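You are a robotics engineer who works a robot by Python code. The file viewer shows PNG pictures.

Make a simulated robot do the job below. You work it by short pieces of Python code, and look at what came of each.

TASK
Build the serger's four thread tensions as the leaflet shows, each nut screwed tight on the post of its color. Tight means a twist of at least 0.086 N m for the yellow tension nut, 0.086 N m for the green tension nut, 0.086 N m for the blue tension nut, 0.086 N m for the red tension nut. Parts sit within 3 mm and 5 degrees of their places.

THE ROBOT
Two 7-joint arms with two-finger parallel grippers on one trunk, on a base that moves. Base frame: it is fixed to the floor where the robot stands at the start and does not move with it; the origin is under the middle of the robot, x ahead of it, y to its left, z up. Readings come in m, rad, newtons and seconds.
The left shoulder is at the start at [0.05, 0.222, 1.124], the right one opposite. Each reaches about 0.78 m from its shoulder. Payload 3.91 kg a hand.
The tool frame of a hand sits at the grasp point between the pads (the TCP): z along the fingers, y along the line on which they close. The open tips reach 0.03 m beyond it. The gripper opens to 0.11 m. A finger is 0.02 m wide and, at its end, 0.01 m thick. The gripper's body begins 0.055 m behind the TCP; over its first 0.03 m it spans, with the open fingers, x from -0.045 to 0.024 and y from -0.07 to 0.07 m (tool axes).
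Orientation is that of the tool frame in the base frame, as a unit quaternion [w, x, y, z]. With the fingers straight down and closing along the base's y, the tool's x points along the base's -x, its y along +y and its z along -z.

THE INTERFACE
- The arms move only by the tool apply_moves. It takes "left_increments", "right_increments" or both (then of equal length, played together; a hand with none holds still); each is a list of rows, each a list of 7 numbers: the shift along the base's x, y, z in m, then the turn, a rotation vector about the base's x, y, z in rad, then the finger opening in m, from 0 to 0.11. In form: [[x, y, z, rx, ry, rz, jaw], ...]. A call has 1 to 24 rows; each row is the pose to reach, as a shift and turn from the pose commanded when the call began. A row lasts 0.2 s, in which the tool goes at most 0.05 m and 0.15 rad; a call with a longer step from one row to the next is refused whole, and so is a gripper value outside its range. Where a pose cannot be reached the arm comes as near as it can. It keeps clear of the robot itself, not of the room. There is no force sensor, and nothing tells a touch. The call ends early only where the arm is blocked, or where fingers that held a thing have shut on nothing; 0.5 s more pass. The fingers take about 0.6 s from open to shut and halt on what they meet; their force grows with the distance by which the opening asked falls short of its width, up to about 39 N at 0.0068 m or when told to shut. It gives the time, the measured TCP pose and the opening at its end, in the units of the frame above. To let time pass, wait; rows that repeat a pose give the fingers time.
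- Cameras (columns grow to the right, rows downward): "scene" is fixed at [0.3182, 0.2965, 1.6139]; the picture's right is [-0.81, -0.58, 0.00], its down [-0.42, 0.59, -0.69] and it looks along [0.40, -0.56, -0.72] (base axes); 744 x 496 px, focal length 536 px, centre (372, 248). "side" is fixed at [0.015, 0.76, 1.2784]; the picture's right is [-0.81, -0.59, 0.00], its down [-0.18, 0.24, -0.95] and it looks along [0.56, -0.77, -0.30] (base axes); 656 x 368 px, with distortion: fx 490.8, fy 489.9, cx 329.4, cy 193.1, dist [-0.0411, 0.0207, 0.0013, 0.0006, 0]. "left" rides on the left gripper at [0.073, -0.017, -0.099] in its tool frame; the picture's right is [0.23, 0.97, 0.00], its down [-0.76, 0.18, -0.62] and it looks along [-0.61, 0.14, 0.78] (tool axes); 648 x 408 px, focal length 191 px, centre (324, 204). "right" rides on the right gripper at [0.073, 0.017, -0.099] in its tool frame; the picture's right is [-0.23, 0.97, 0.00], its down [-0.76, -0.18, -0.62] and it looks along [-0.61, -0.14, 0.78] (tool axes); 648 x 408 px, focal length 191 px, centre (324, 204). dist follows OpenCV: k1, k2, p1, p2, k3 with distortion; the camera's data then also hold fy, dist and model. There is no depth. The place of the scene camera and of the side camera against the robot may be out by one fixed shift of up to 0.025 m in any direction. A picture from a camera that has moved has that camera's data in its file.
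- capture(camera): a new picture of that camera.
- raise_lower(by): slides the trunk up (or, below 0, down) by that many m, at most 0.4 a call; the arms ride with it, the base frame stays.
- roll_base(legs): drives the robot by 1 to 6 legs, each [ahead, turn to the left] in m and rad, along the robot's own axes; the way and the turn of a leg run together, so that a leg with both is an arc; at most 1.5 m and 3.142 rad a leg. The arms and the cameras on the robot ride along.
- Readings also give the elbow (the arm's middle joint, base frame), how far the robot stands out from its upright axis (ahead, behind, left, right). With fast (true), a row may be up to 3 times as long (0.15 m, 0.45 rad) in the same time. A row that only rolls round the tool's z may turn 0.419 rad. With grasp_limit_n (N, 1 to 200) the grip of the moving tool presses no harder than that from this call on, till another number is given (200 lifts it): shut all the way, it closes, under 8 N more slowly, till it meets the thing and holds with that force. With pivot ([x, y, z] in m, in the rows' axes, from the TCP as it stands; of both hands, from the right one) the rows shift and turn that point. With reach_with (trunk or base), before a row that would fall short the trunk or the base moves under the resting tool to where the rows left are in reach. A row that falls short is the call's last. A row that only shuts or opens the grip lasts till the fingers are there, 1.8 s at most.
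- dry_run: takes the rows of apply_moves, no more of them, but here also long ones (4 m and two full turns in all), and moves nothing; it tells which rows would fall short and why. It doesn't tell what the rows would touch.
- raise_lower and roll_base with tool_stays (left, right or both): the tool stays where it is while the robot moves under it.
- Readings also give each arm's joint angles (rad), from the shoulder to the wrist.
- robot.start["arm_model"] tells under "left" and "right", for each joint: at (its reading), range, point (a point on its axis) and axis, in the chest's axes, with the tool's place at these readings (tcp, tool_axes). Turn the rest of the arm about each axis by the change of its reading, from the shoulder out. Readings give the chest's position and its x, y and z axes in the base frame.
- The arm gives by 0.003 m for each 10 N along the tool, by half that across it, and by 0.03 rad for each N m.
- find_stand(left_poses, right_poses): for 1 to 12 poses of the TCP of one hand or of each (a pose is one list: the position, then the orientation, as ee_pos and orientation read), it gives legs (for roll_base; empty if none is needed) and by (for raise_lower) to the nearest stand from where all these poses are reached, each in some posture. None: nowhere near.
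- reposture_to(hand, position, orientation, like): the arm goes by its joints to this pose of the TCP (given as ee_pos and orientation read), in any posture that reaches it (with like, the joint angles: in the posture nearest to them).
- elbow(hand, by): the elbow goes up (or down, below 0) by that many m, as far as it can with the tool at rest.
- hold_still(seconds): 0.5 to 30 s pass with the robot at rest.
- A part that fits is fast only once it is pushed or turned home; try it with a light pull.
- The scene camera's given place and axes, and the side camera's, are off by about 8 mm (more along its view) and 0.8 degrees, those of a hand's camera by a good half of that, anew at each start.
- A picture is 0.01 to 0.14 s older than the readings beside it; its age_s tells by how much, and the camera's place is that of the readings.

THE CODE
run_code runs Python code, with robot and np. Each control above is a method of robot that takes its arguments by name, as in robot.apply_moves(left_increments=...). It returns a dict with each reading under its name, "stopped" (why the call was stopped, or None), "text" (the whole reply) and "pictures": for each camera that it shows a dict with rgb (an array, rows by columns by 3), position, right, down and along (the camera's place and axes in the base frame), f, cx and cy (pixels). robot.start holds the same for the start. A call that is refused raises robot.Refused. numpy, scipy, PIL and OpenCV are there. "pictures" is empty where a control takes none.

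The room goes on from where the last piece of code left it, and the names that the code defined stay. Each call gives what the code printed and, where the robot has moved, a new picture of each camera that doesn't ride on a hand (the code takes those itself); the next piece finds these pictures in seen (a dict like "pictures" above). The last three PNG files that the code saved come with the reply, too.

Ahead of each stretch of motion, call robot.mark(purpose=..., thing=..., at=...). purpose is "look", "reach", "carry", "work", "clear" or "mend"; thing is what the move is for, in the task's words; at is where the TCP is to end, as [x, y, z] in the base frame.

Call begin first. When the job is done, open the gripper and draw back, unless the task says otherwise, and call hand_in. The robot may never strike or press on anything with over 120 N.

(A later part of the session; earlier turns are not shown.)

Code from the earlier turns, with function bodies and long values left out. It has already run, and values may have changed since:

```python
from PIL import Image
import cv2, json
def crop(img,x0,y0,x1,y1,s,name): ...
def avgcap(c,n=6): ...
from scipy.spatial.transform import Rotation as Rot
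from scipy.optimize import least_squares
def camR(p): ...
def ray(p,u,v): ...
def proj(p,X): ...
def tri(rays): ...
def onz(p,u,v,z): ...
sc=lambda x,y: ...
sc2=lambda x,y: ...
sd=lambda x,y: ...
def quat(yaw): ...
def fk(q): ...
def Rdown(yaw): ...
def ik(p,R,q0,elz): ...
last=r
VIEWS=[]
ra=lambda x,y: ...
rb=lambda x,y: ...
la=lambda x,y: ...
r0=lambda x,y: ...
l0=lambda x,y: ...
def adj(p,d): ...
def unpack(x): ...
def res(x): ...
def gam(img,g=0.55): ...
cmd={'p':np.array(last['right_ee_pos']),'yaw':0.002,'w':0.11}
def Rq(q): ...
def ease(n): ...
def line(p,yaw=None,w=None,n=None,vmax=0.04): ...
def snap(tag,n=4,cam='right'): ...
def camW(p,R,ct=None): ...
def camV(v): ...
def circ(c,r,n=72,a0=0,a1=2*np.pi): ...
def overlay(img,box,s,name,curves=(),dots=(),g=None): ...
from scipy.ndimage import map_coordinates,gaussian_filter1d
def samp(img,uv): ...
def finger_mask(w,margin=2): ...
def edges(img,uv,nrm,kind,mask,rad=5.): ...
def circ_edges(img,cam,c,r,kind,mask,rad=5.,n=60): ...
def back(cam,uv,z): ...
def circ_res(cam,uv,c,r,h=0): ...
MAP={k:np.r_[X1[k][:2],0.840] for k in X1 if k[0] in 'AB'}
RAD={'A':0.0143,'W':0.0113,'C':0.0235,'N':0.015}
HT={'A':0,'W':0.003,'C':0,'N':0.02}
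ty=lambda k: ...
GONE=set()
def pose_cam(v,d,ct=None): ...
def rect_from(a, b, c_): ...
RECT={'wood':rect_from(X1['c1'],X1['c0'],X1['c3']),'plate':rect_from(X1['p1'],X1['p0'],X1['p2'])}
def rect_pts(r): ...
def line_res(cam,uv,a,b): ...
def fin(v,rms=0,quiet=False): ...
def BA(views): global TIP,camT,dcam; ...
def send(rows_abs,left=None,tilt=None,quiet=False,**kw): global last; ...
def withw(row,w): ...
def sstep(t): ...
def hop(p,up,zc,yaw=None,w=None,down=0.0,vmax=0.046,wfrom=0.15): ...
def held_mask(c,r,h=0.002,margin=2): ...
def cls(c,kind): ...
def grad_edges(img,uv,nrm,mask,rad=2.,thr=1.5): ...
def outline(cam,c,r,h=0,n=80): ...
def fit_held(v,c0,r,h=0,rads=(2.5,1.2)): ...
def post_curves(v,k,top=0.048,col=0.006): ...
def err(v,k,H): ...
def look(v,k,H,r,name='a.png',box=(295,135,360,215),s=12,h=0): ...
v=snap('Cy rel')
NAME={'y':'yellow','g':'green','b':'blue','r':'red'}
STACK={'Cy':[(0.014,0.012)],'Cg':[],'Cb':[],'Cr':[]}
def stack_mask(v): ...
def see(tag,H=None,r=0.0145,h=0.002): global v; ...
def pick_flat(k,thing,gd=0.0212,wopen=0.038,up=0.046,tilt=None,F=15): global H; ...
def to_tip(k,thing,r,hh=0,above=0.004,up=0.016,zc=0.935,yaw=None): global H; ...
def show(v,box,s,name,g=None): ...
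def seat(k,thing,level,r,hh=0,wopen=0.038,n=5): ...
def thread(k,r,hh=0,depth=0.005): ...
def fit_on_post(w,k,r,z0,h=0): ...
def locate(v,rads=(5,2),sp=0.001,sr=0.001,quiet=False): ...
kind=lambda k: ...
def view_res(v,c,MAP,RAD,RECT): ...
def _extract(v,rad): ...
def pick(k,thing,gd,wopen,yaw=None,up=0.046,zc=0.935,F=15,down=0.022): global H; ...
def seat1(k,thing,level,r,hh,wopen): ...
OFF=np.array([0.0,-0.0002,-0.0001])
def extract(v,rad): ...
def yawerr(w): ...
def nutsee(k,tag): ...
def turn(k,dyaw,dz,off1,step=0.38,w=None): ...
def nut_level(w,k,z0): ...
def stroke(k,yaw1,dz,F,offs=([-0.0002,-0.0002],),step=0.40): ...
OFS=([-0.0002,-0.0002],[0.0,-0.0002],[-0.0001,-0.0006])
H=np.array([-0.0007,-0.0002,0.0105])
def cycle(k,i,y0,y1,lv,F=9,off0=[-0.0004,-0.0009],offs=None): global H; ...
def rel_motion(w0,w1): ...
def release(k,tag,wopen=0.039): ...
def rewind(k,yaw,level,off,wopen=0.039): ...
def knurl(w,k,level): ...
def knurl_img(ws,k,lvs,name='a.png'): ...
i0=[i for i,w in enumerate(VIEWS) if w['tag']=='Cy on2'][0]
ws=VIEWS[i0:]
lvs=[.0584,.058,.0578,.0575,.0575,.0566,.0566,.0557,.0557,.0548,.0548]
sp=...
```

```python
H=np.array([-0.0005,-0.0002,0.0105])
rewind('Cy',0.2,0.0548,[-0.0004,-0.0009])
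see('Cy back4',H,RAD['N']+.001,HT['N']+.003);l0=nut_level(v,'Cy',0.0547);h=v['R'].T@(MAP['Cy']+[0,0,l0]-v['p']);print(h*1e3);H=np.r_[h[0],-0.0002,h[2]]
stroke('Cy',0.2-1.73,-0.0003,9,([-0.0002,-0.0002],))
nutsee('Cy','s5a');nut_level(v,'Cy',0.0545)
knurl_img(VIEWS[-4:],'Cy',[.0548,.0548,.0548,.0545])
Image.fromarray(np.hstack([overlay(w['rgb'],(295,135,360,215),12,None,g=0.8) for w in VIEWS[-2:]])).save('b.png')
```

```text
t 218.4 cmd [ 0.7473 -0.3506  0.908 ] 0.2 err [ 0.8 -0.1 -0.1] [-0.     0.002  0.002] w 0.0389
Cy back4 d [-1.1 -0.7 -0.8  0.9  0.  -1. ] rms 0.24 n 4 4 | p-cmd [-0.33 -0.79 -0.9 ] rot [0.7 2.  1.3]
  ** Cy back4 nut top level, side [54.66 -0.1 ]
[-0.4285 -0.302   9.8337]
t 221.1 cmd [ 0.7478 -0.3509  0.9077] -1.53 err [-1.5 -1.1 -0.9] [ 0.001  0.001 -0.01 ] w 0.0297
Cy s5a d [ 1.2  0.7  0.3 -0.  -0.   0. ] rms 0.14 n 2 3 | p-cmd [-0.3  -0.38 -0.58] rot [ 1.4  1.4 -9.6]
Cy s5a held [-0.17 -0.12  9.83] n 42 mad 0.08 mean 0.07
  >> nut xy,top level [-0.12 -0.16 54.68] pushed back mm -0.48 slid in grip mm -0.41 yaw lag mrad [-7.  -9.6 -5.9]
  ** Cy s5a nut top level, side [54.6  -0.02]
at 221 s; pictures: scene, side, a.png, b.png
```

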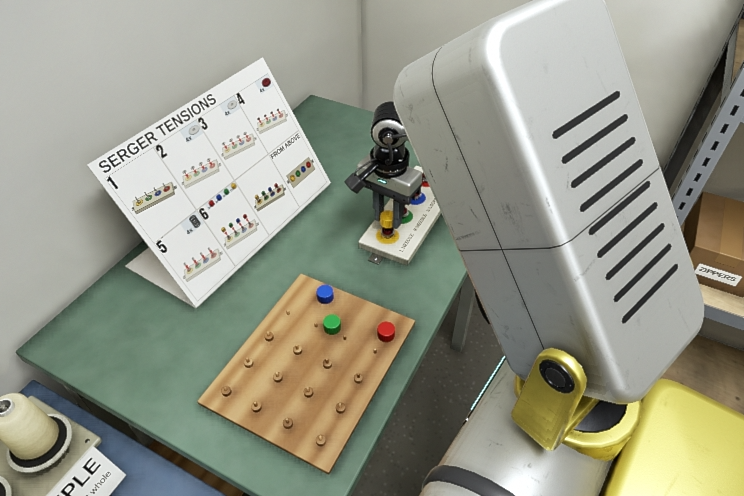

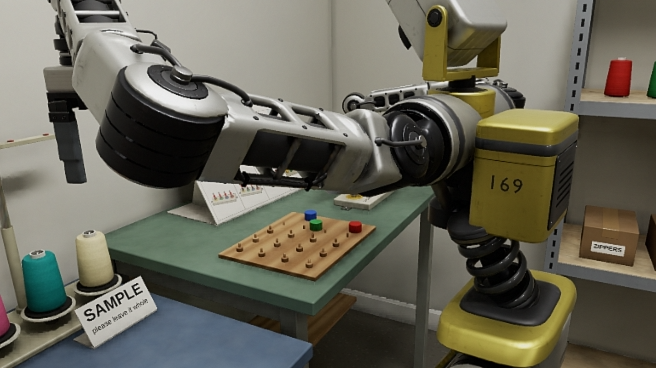

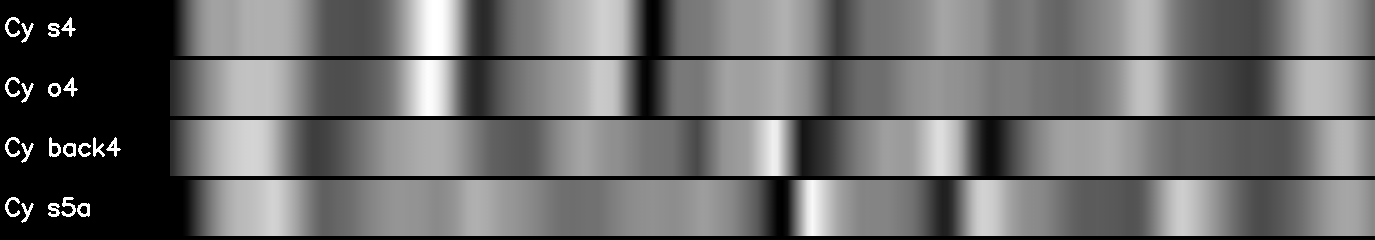

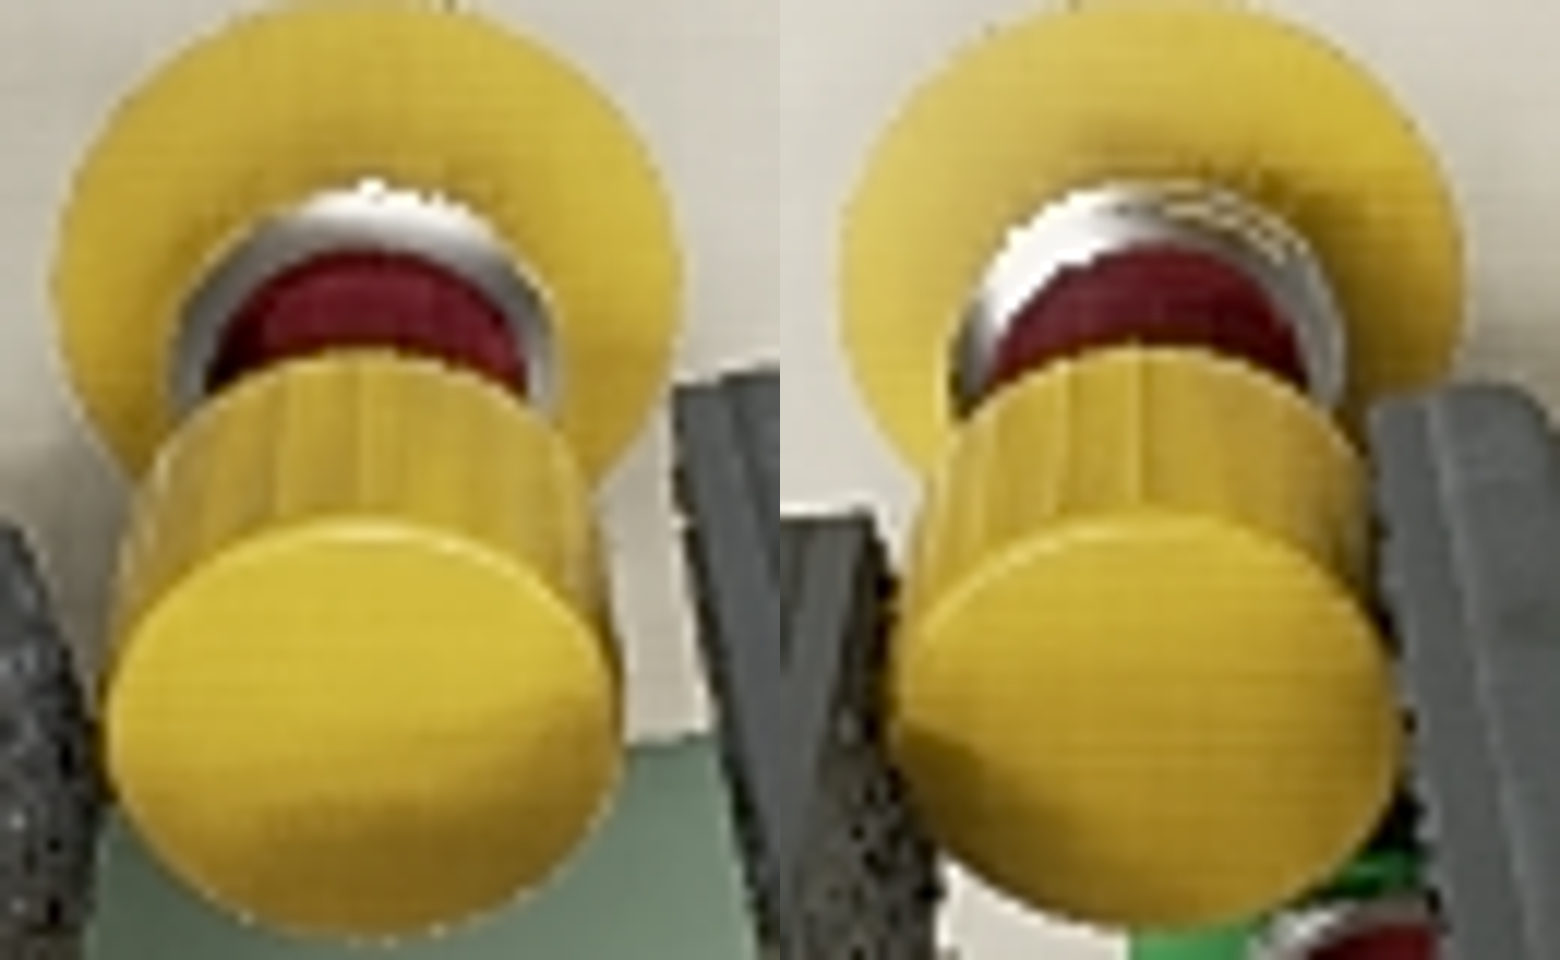

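```python
stroke('Cy',cmd['yaw']-1.73,-0.0003,9,([0.0,-0.0002],))
nutsee('Cy','s5b');nut_level(v,'Cy',0.0543)
knurl_img(VIEWS[-3:],'Cy',[.0548,.0545,.0543])
Image.fromarray(np.hstack([overlay(w['rgb'],(295,135,360,215),12,None,g=0.8) for w in VIEWS[-2:]])).save('b.png')
```

```text
t 222.6 cmd [ 0.7478 -0.3516  0.9074] -3.26 err [ 0.2  1.3 -0.2] [ 0.002 -0.002  0.006] w 0.0295
Cy s5b d [ 2.2 -1.7  0.4  0.1 -0.3  1.3] rms 0.28 n 4 3 | p-cmd [ 2.37 -0.41  0.19] rot [ 1.9 -2.5  7.6]
Cy s5b held [-2.35 -0.16  9.83] n 45 mad 0.09 mean 0.01
  >> nut xy,top level [ 2.4  -0.19 55.16] pushed back mm 0.29 slid in grip mm 3.07 yaw lag mrad [5.9 7.6 6.3]
  ** Cy s5b nut top level, side [54.5  -0.17]
at 223 s; pictures: scene, side, a.png, b.png
```

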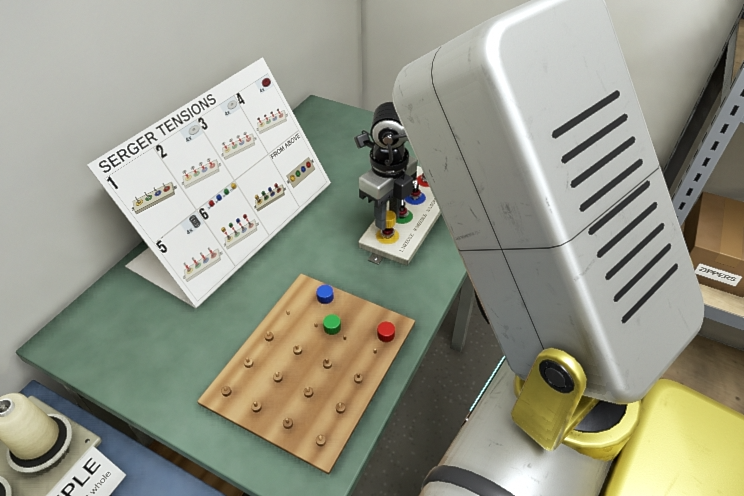

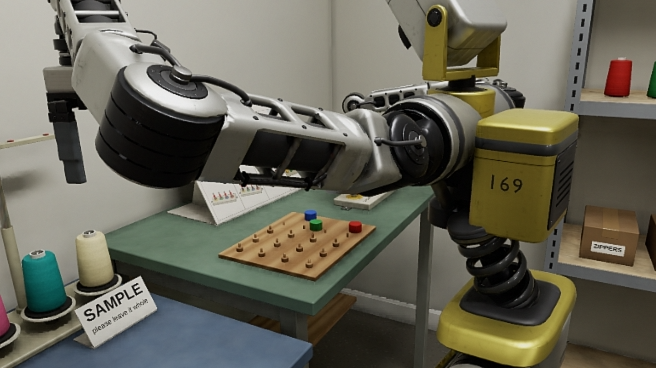

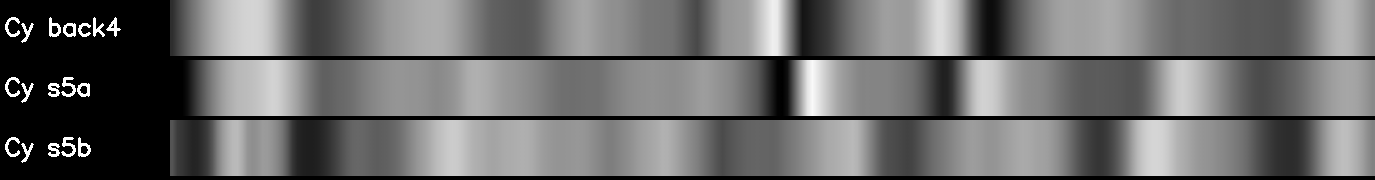

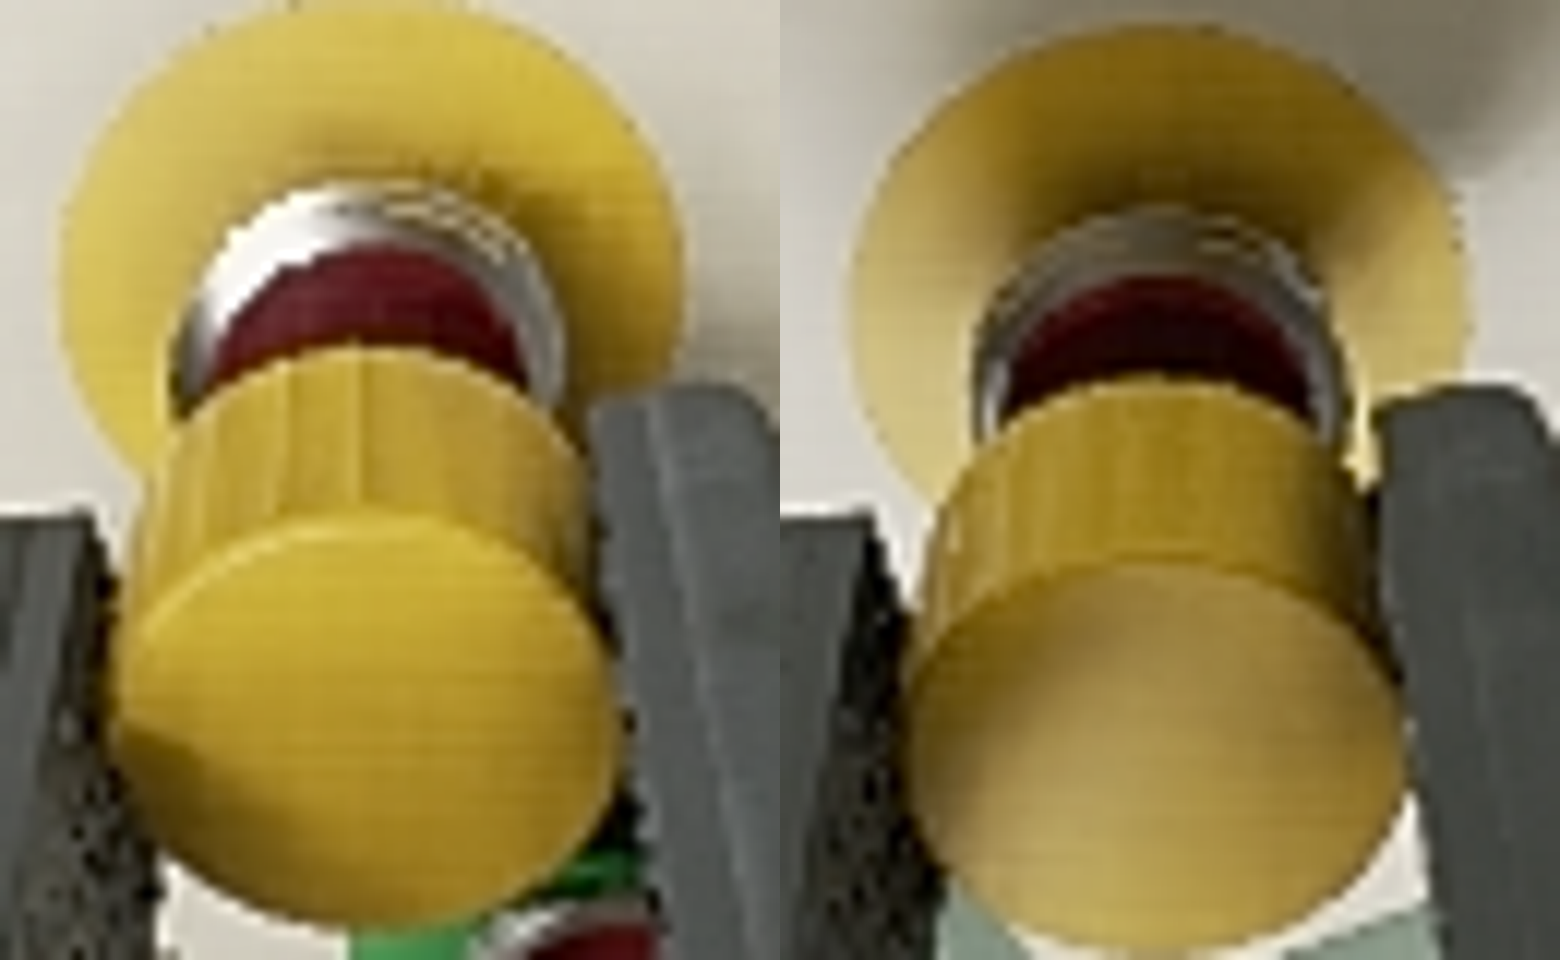

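```python
robot.mark(purpose="clear",thing="yellow tension nut",at=cmd['p'].round(4).tolist())
d=release('Cy','o5');nut_level(v,'Cy',0.0543);print('twist ~',round(-d[5]*1e-3/0.03,2),'N m')
print(VIEWS[-2]['last']['right_joint angles'],last['right_joint angles'])
knurl_img(VIEWS[-3:],'Cy',[.0545,.0543,.0543])
Image.fromarray(np.hstack([overlay(w['rgb'],(295,135,360,225),12,None,g=0.8) for w in VIEWS[-2:]])).save('b.png')
```

```text
t 223.1 cmd [ 0.7478 -0.3516  0.9074] -3.26 err [ 0.1 -2.1 -0.2] [-0.    -0.004 -0.004] w 0.0394
Cy o5 d [ 1.5 -0.  -0.1 -0.1 -0.3 -0.5] rms 0.26 n 4 3 | p-cmd [ 1.57 -2.09 -0.32] rot [-0.4 -4.2 -4.2]
  readings spring-back mrad [-11.5 -11.8  -9.7]
  spring-back mm [-0.16 -1.83  0.02] mrad [  0.72   1.12 -15.23]
  ** Cy o5 nut top level, side [54.68 -0.  ]
twist ~ 0.51 N m
[1.695, 1.065, -1.833, 1.585, -1.511, 1.414, 0.621] [1.696, 1.068, -1.833, 1.585, -1.513, 1.414, 0.628]
at 223 s; pictures: scene, side, a.png, b.png
```

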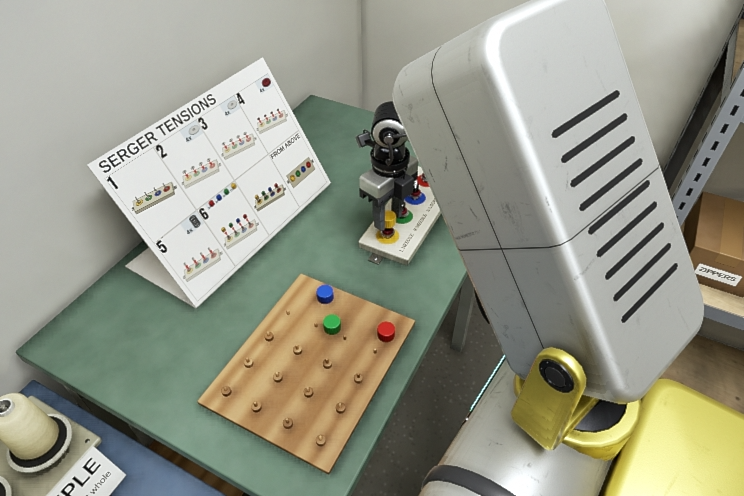

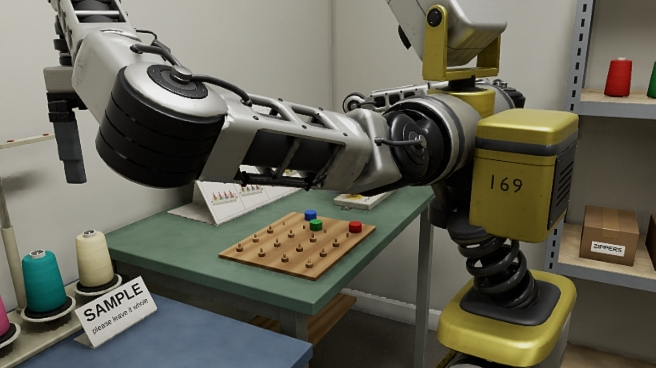

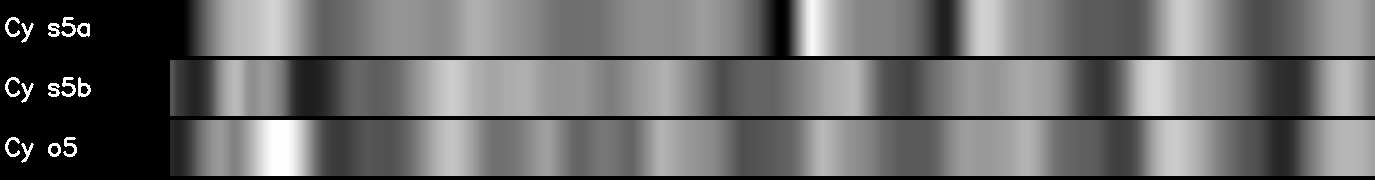

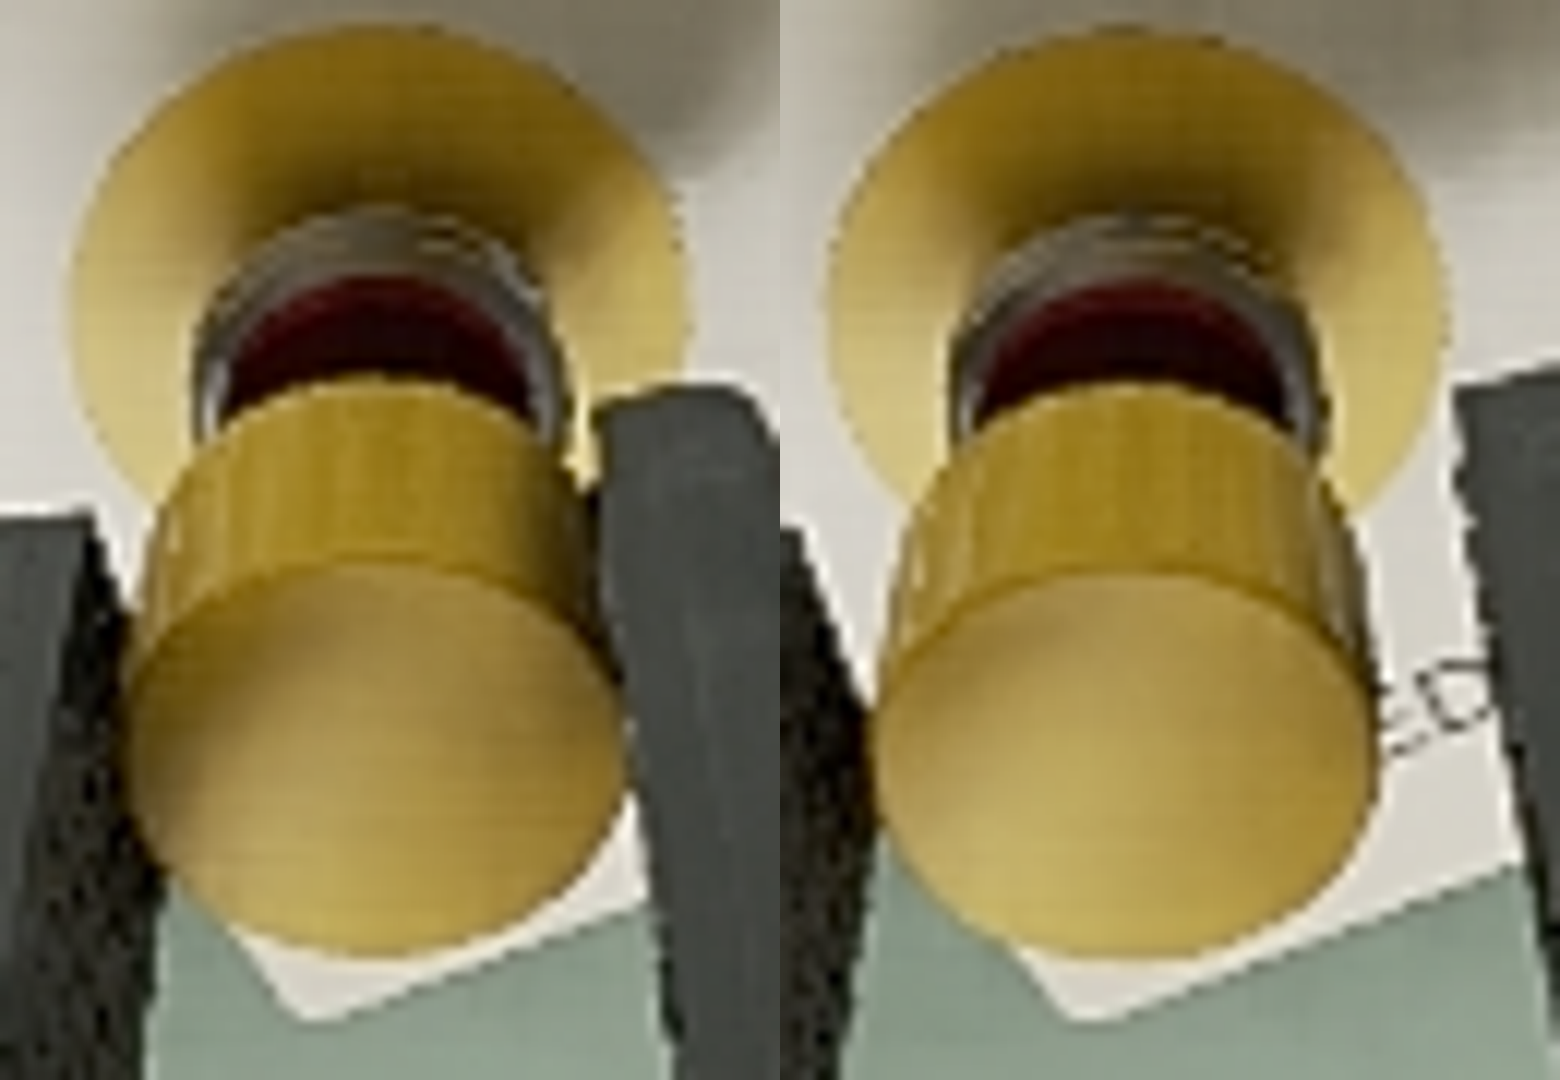

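```python
STACK['Cy'].append((0.015,0.055))
Y0={}
for w in VIEWS:
    if w['tag'].endswith(' in') or w['tag'].endswith(' tip'): Y0[w['tag'][:2]]=round(w['cmd']['yaw']+w['last']['right_joint angles'][6]+2.84,3)
print(Y0)
def reach_nut(k,yaw):
    global H
    gd=0.010;tgt=MAP[k]+[0,0,gd]-OFF;r,hh=RAD['N'],HT['N']
    robot.mark(purpose="reach",thing=NAME[k[1]]+" tension nut",at=tgt.round(4).tolist())
    rows=hop(tgt+[0,0,0.028],0.022,0.945,w=0.040,down=0.004,vmax=0.036)
    n=len(rows);wt=np.ones(n);wt[0]=wt[-1]=.3;wt[1]=wt[-2]=.7;fr=np.cumsum(wt)/wt.sum()
    for row,f in zip(rows,fr): row[3]=cmd['yaw']+(yaw-cmd['yaw'])*f;row[4]=cmd['w']
    send(rows,quiet=True,fast=True)
    see(k+' over at');print('  part in tool',(v['R'].T@(MAP[k]-v['p'])*1e3).round(2))
    o=0.7*(v['p']-cmd['p'])+0.3*OFF;assert np.abs(o).max()<0.003
    rows=line(MAP[k]+[0,0,gd]-o,n=3);send(rows+[withw(rows[-1],0)],grasp_limit_n=12,quiet=True);GONE.add(k)
    assert 0.027<last['right_width']<0.031
    see(k+' grip',np.array([0,0,gd]),r+.001,hh+.002);h1=v['R'].T@(MAP[k]-v['p']);H=fit_held(v,h1,r,hh);print('  part in tool',(h1*1e3).round(2))
    return look(v,None,H,r,None,box=(295,150,360,220),h=hh)
a=reach_nut('Ng',Y0['Cg']);Image.fromarray(a).save('a.png')
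b=to_tip('Cg','green tension nut',RAD['N'],hh=HT['N'],above=0.0045,up=0.026,zc=0.95);Image.fromarray(b).save('b.png');print(last['right_joint angles'],last['robot x, y, heading'])
```

```text
{'Cy': 0.206, 'Cg': -0.009, 'Cb': -0.236, 'Cr': -0.513}
t 225.9 cmd [ 0.7028 -0.1163  0.8898] -0.009 err [-0.2 -1.   0.4] [-0.004  0.002  0.005] w 0.0394
Ng over at d [ 0.   0.2  0.1  1.6 -0.  -3.1] rms 0.33 n 6 7 | p-cmd [-0.17 -0.73  0.46] rot [-2.4  2.   1.9]
  part in tool [-0.24  0.62 38.56]
t 227.9 cmd [ 0.7029 -0.116   0.8614] -0.009 err [-0.   0.3 -0.2] [-0.004  0.     0.001] w 0.0288
Ng grip d [-0.3 -1.5 -0.   0.7  0.5 -1.4] rms 0.38 n 4 6 | p-cmd [-0.28 -1.27 -0.27] rot [-3.3  0.5 -0.4]
Ng grip held [-0.24 -0.13  9.43] n 43 mad 0.15 mean -0.07
  part in tool [-0.16  0.74  9.43]
t 230.7 cmd [ 0.7563 -0.4165  0.9221] -0.009 err [ 0.2 -0.8 -1. ] [-0.004  0.002  0.003] w 0.0288
Cg tip d [-0.3 -0.6  0.3  0.3  0.1 -2.1] rms 0.35 n 4 4 | p-cmd [-0.04 -1.43 -0.67] rot [-3.7  2.1  0.9]
Cg tip held [-0.22 -0.08  9.43] n 43 mad 0.13 mean 0.07
  err [-0.08 -1.26 69.33]
[1.684, 1.114, -1.775, 1.412, -1.508, 1.482, -2.841] [0.2765, 0.0016, 0.003]
at 231 s; pictures: scene, side, a.png, b.png
```

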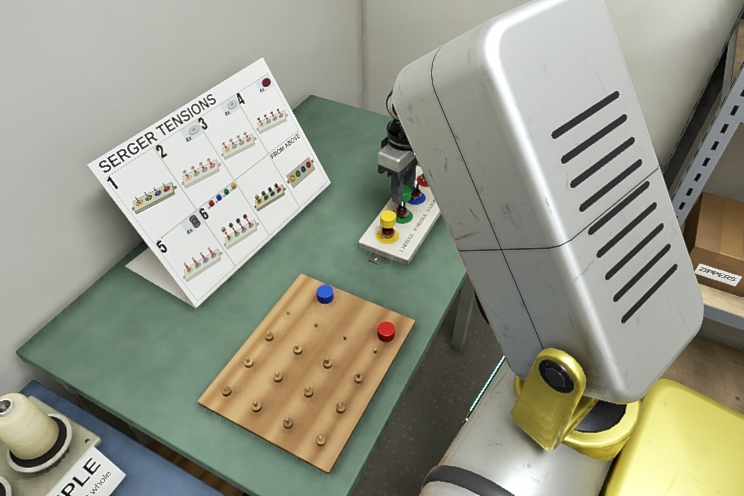

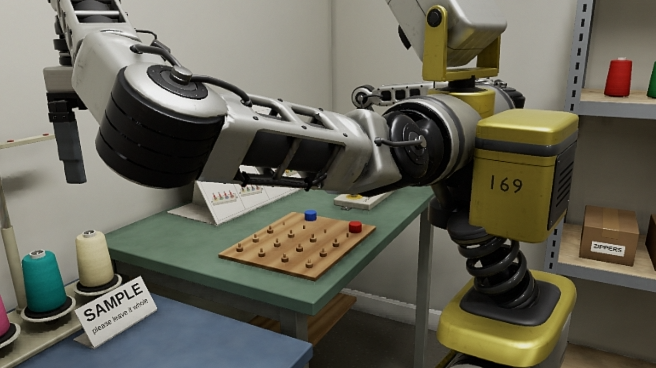

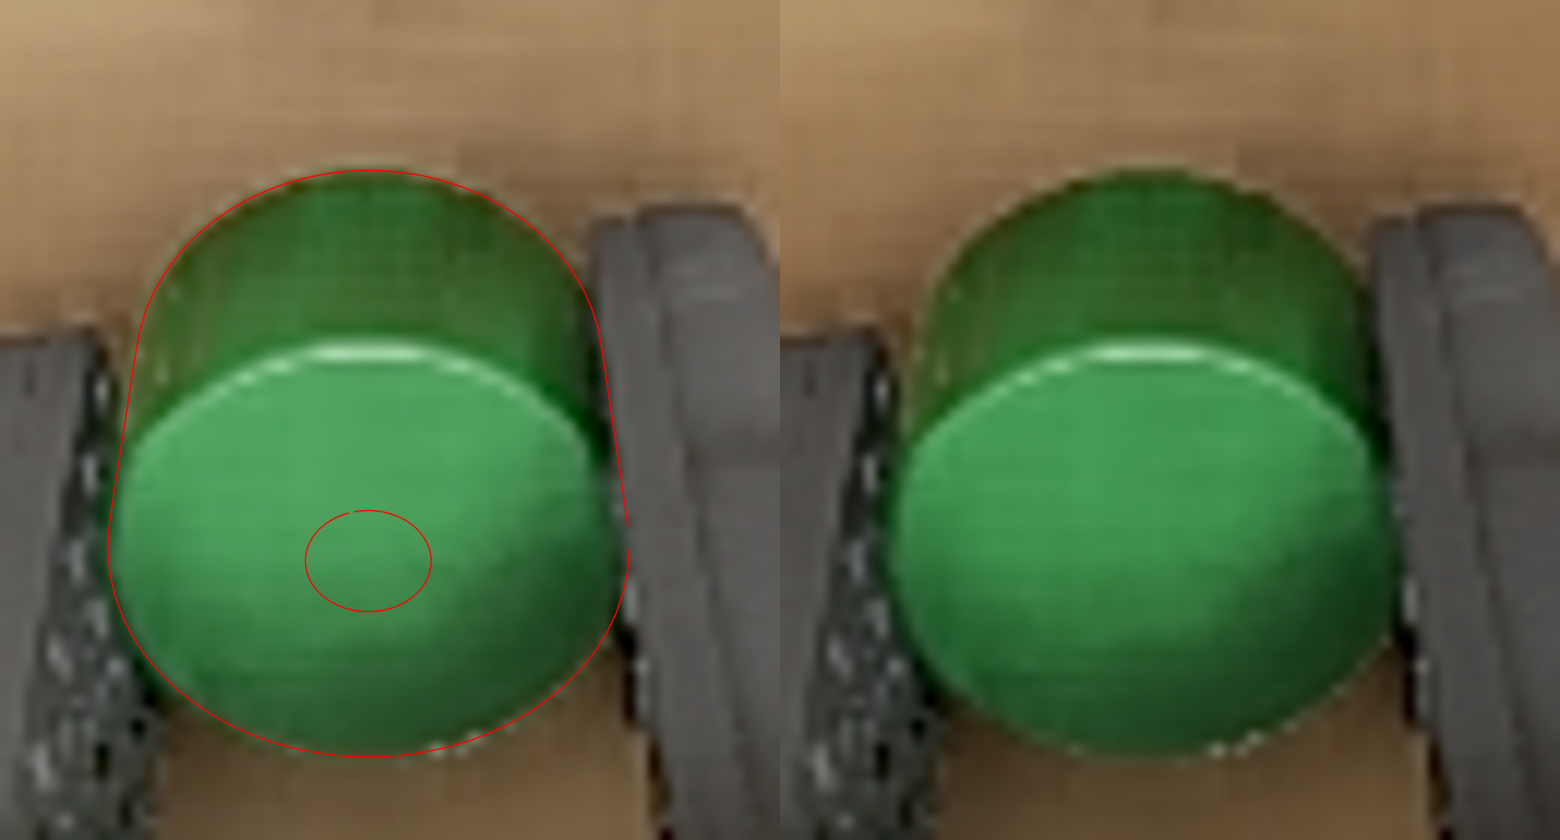

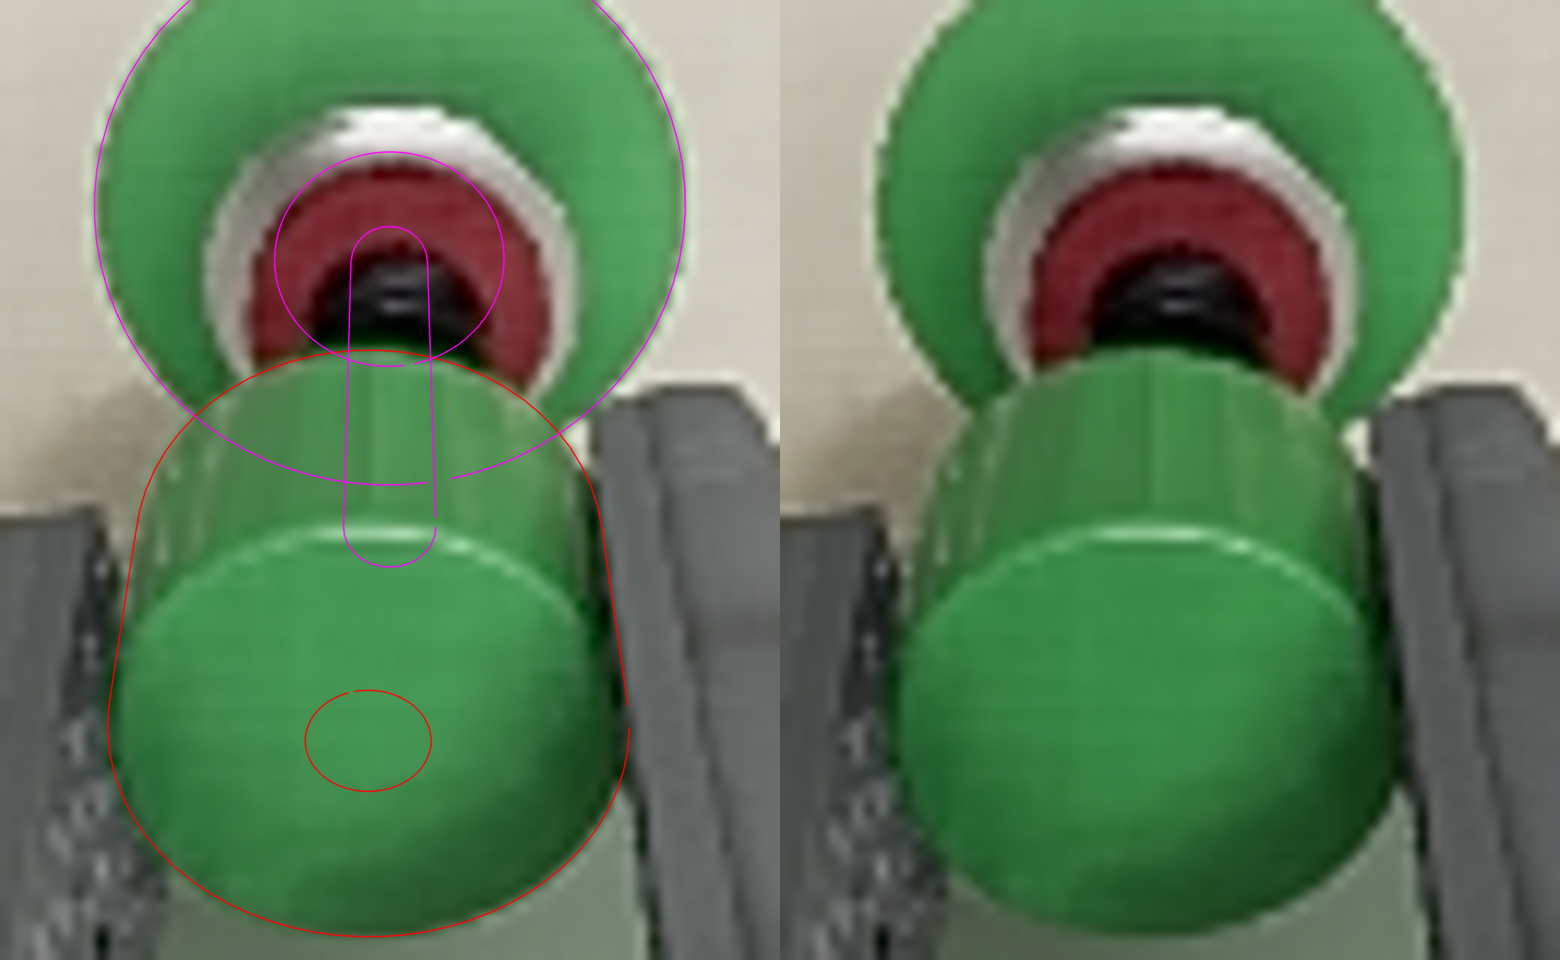

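```python
def set_on(k):
    H[1]=-0.0002;e=err(v,k,H);assert np.hypot(*e[:2])<0.0025
    tgt=cmd['p']-e*[.9,.9,1]+[0,0,0.0572];z0=cmd['p'][2]
    send([np.r_[tgt[:2],z0+(tgt[2]-z0)*f,cmd['yaw'],0] for f in[.05,.18,.4,.65,.88,1]],quiet=True)
    e=nutsee(k,'on');l=nut_level(v,k,e[2]);assert l<0.0598 and e[2]<0.0598,'not on the thread'
    return l
def run_down(k):
    y0=Y0[k];y1=y0-5.72
    robot.mark(purpose="work",thing=f"screw the {NAME[k[1]]} tension nut tight",at=(MAP[k]+[0,0,0.0648]).round(4).tolist())
    stroke(k,y1,-0.0014,12,OFS);nutsee(k,'s1');L=[nut_level(v,k,0.0578)]
    for i in(1,2,3):
        l0,l1=cycle(k,i,y0,y1,L[-1]-0.0002);L.append(l1);print('LEVELS',(np.array(L)*1e3).round(2))
        assert L[-2]-L[-1]>0.0005,'did not advance'
    return L
set_on('Cg');L=run_down('Cg')
knurl_img(VIEWS[-8:],'Cg',[.0584,.0576,.0576,.0567,.0567,.0558,.0558,.0549])
```

```text
t 232.0 cmd [ 0.7563 -0.4153  0.9099] -0.009 err [-0.1 -0.8  1. ] [-0.004  0.002  0.001] w 0.0289
Cg on d [ 0.2 -0.5 -0.2  0.3  0.1 -1.3] rms 0.28 n 4 4 | p-cmd [ 0.08 -1.31  0.78] rot [-3.7  2.2 -0.3]
Cg on held [-0.07 -0.04  9.43] n 43 mad 0.15 mean -0.01
  >> nut xy,top level [ 0.11 -0.02 58.65] pushed back mm 0.88 slid in grip mm -0.24 yaw lag mrad [ 0.8 -0.3  1.4]
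  ** Cg on nut top level, side [58.62  0.07]
t 235.6 cmd [ 0.7563 -0.4161  0.9085] -5.729 err [-0.1  0.7  1.7] [ 0.     0.    -0.003] w 0.0289
Cg s1 d [-0.1 -1.5 -0.4 -0.6  0.  -0.3] rms 0.22 n 4 4 | p-cmd [-0.27 -0.78  1.27] rot [-0.6  0.  -3.4]
Cg s1 held [-0.39 -0.16  9.43] n 46 mad 0.09 mean 0.02
  >> nut xy,top level [-0.17 -0.18 57.74] pushed back mm 1.37 slid in grip mm 0.26 yaw lag mrad [-4.1 -3.4 -2. ]
  ** Cg s1 nut top level, side [57.63 -0.  ]
t 239.5 cmd [ 0.7564 -0.4157  0.9107] -0.009 err [ 0.1 -0.3 -0.2] [0.002 0.002 0.005] w 0.0387
Cg back1 d [-0.4 -0.5 -0.3  0.2  0.1 -1.2] rms 0.29 n 4 4 | p-cmd [-0.29 -0.86 -0.49] rot [2.2 2.1 3.8]
  ** Cg back1 nut top level, side [57.8   0.11]
  in tool [-0.41 -0.26  9.74]
t 244.1 cmd [ 0.7562 -0.4162  0.9095] -5.729 err [-0.7  0.3  0.1] [ 0.     0.    -0.007] w 0.0291
Cg s2 d [ 0.5 -0.9 -0.4 -0.3 -0.1  2.7] rms 0.25 n 4 4 | p-cmd [-0.17 -0.58 -0.26] rot [-0.3 -0.1 -4.8]
Cg s2 held [-0.51 -0.17  9.74] n 46 mad 0.09 mean 0.0
  >> nut xy,top level [-0.07  0.01 56.83] pushed back mm -0.16 slid in grip mm 0.16 yaw lag mrad [-4.2 -4.8 -5.3]
  ** Cg s2 nut top level, side [56.9   0.09]
LEVELS [57.63 56.9 ]
t 248.0 cmd [ 0.7564 -0.4157  0.9099] -0.009 err [ 0.5 -0.2 -0. ] [ 0.002 -0.004  0.005] w 0.0389
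Cg back2 d [-0.8 -0.5  0.3  0.4  0.2 -1.6] rms 0.3 n 4 4 | p-cmd [-0.31 -0.68  0.27] rot [ 2.3 -3.8  3.4]
  ** Cg back2 nut top level, side [56.74  0.17]
  in tool [-0.37 -0.45 10.83]
t 252.4 cmd [ 0.7562 -0.4162  0.9087] -5.729 err [1.  0.4 0.4] [ 0.004  0.001 -0.001] w 0.0294
Cg s3 d [-1.3 -1.3  0.1 -0.8 -0.1 -0.6] rms 0.2 n 4 4 | p-cmd [-0.26 -0.91  0.52] rot [ 3.1  1.  -1.8]
Cg s3 held [-0.68 -0.23 10.83] n 47 mad 0.11 mean 0.1
  >> nut xy,top level [-0.18 -0.28 55.79] pushed back mm 0.62 slid in grip mm 0.49 yaw lag mrad [-4.3 -1.8 -3. ]
  ** Cg s3 nut top level, side [55.88 -0.09]
LEVELS [57.63 56.9  55.88]
t 256.3 cmd [ 0.7564 -0.4157  0.9089] -0.009 err [ 0.5  0.1 -0. ] [-0.004  0.     0.005] w 0.0394
Cg back3 d [-1.1 -0.5 -0.1  0.9  0.1 -1.8] rms 0.31 n 4 4 | p-cmd [-0.6  -0.41 -0.11] rot [-3.1  0.1  3.2]
  ** Cg back3 nut top level, side [55.91  0.29]
  in tool [-0.71 -0.65 10.26]
t 261.0 cmd [ 0.7559 -0.4164  0.9077] -5.729 err [-0.3  0.3  1.6] [-0.001  0.002 -0.006] w 0.0293
Cg s4 d [-0.1 -1.  -1.4  0.2  0.1  0.2] rms 0.17 n 4 4 | p-cmd [-0.42 -0.71  0.24] rot [-0.4  2.  -5.3]
Cg s4 held [-1.02 -0.21 10.26] n 48 mad 0.11 mean 0.02
  >> nut xy,top level [-0.34 -0.11 55.06] pushed back mm 0.34 slid in grip mm 0.5 yaw lag mrad [-5.2 -5.3 -3.2]
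  ** Cg s4 nut top level, side [55.    0.09]
LEVELS [57.63 56.9  55.88 55.  ]
at 261 s; pictures: scene, side, a.png
```

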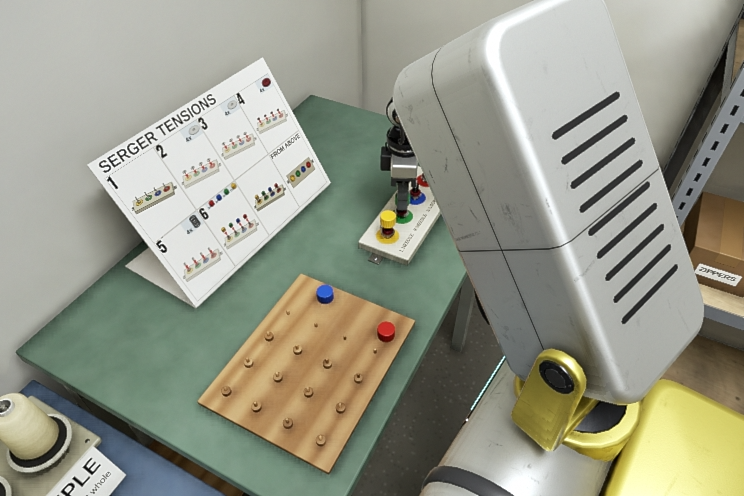

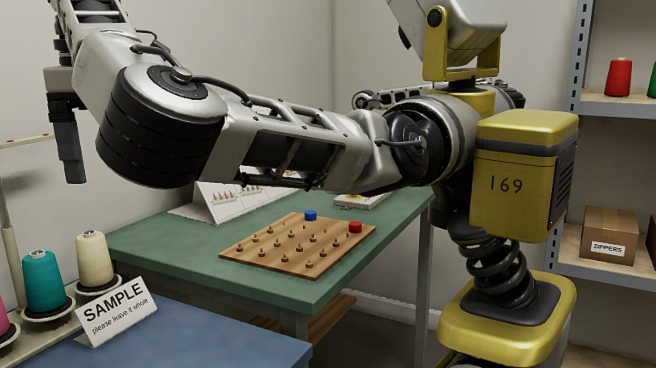

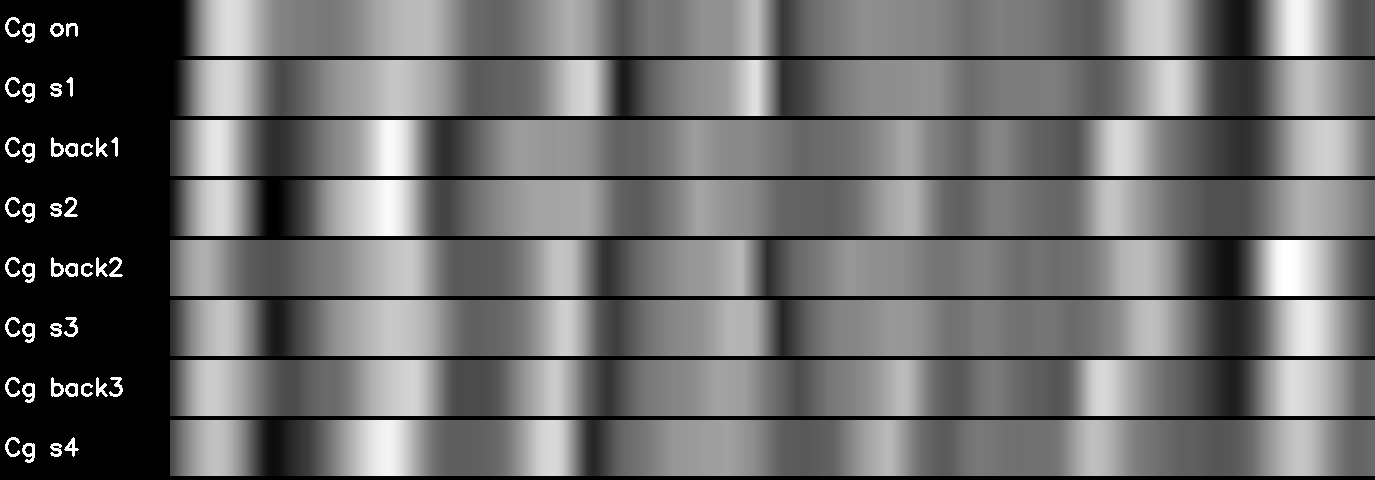

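```python
def last_stroke(k,ang):
    global H
    H=np.array([-0.0005,-0.0002,0.0105])
    rewind(k,Y0[k],0.0548,[-0.0004,-0.0008])
    see(k+' back4',H,RAD['N']+.001,HT['N']+.003);l0=nut_level(v,k,0.0549);h=v['R'].T@(MAP[k]+[0,0,l0]-v['p']);print(h*1e3);assert np.abs(h-H).max()<0.0016;H=np.r_[h[0],-0.0002,h[2]]
    stroke(k,Y0[k]-ang,-0.0004,9,([-0.0002,-0.0002],[-0.0001,-0.0002]))
    nutsee(k,'s5a');nut_level(v,k,0.0545)
def pics(k,n=3):
    knurl_img(VIEWS[-n:],k,[.0546]*n)
    Image.fromarray(np.hstack([overlay(w['rgb'],(295,150,360,225),8,None,g=0.7) for w in VIEWS[-n:]])).save('b.png')
last_stroke('Cg',2.7);pics('Cg',2)
```

```text
t 264.9 cmd [ 0.7564 -0.4158  0.908 ] -0.009 err [ 0.1 -0.2  0.8] [0.002 0.004 0.003] w 0.039
Cg back4 d [-0.3 -0.1 -0.6  0.2  0.  -0.9] rms 0.3 n 4 4 | p-cmd [-0.23 -0.35  0.21] rot [2.2 4.  2.1]
  ** Cg back4 nut top level, side [55.04  0.11]
[-0.3763 -0.6779 10.5681]
t 267.7 cmd [ 0.757  -0.4166  0.9076] -2.709 err [-0.3  1.5 -0.1] [-0.     0.002 -0.003] w 0.0294
Cg s5a d [ 1.5 -1.3  0.4 -0.1 -0.1  1.7] rms 0.29 n 4 4 | p-cmd [1.21 0.25 0.22] rot [-0.6  1.9 -1.5]
Cg s5a held [-1.6  -0.12 10.57] n 44 mad 0.17 mean 0.1
  >> nut xy,top level [ 1.29  0.44 54.66] pushed back mm 0.32 slid in grip mm 1.95 yaw lag mrad [-1.1 -1.5  0.9]
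  ** Cg s5a nut top level, side [54.5   0.16]
at 268 s; pictures: scene, side, a.png, b.png
```

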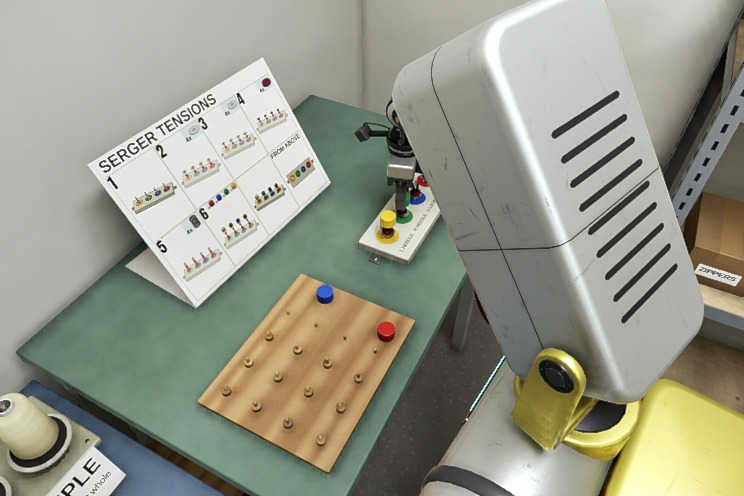

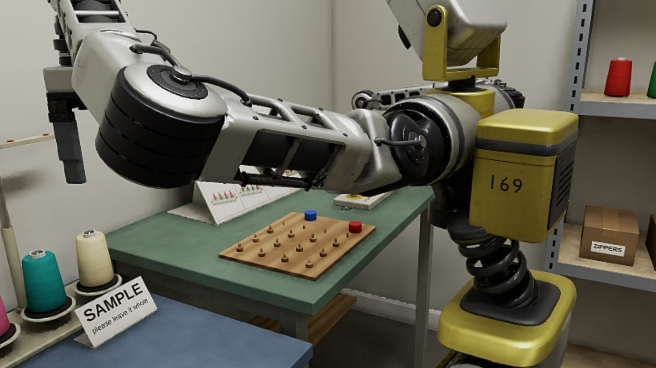

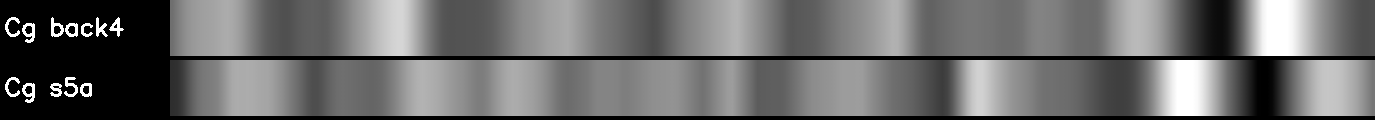

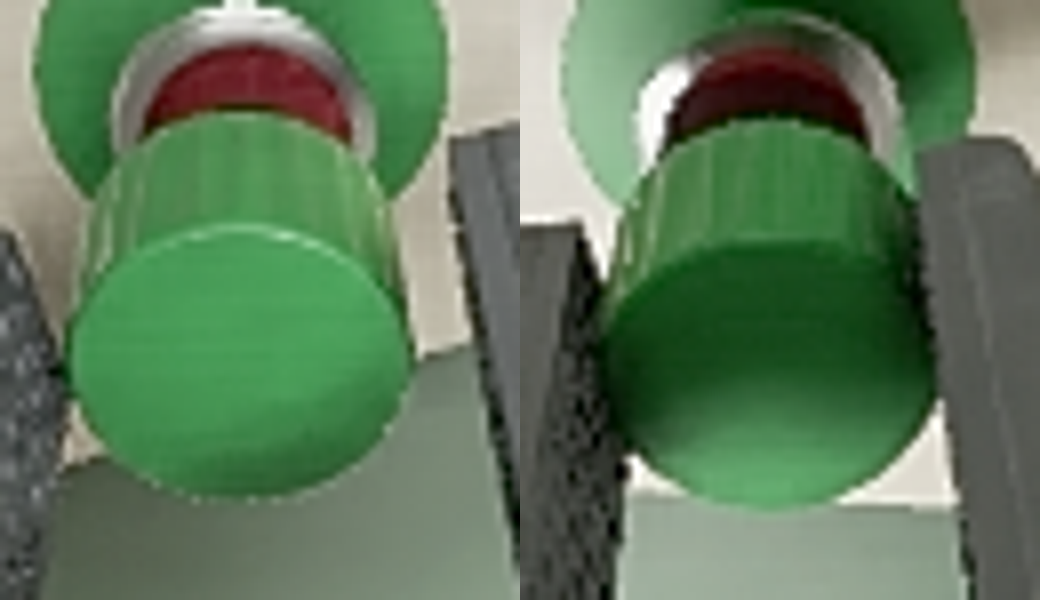

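```python
def snug(k,a=0.11):
    send([np.r_[cmd['p'],cmd['yaw']-a*f,0] for f in(.5,1)]);nutsee(k,'snug');nut_level(v,k,0.0545)
snug('Cg');pics('Cg',2)
```

```text
t 268.4 cmd [ 0.757  -0.4166  0.9076] -2.819 err [-0.2  1.3 -0.1] [ 0.007 -0.003  0.005] w 0.0294 q [1.67, 1.114, -1.803, 1.414, -1.499, 1.433, -0.035] cz 1.1253
Cg snug d [ 1.4 -1.3  0.4 -0.8 -0.1 -0.7] rms 0.27 n 3 4 | p-cmd [1.13 0.04 0.23] rot [ 5.7 -3.1  4. ]
Cg snug held [-1.82 -0.11 10.57] n 47 mad 0.15 mean 0.1
  >> nut xy,top level [ 1.27  0.34 54.66] pushed back mm 0.33 slid in grip mm 2.31 yaw lag mrad [3.5 4.  3.6]
  ** Cg snug nut top level, side [54.82  0.09]
at 268 s; pictures: scene, side, a.png, b.png
```

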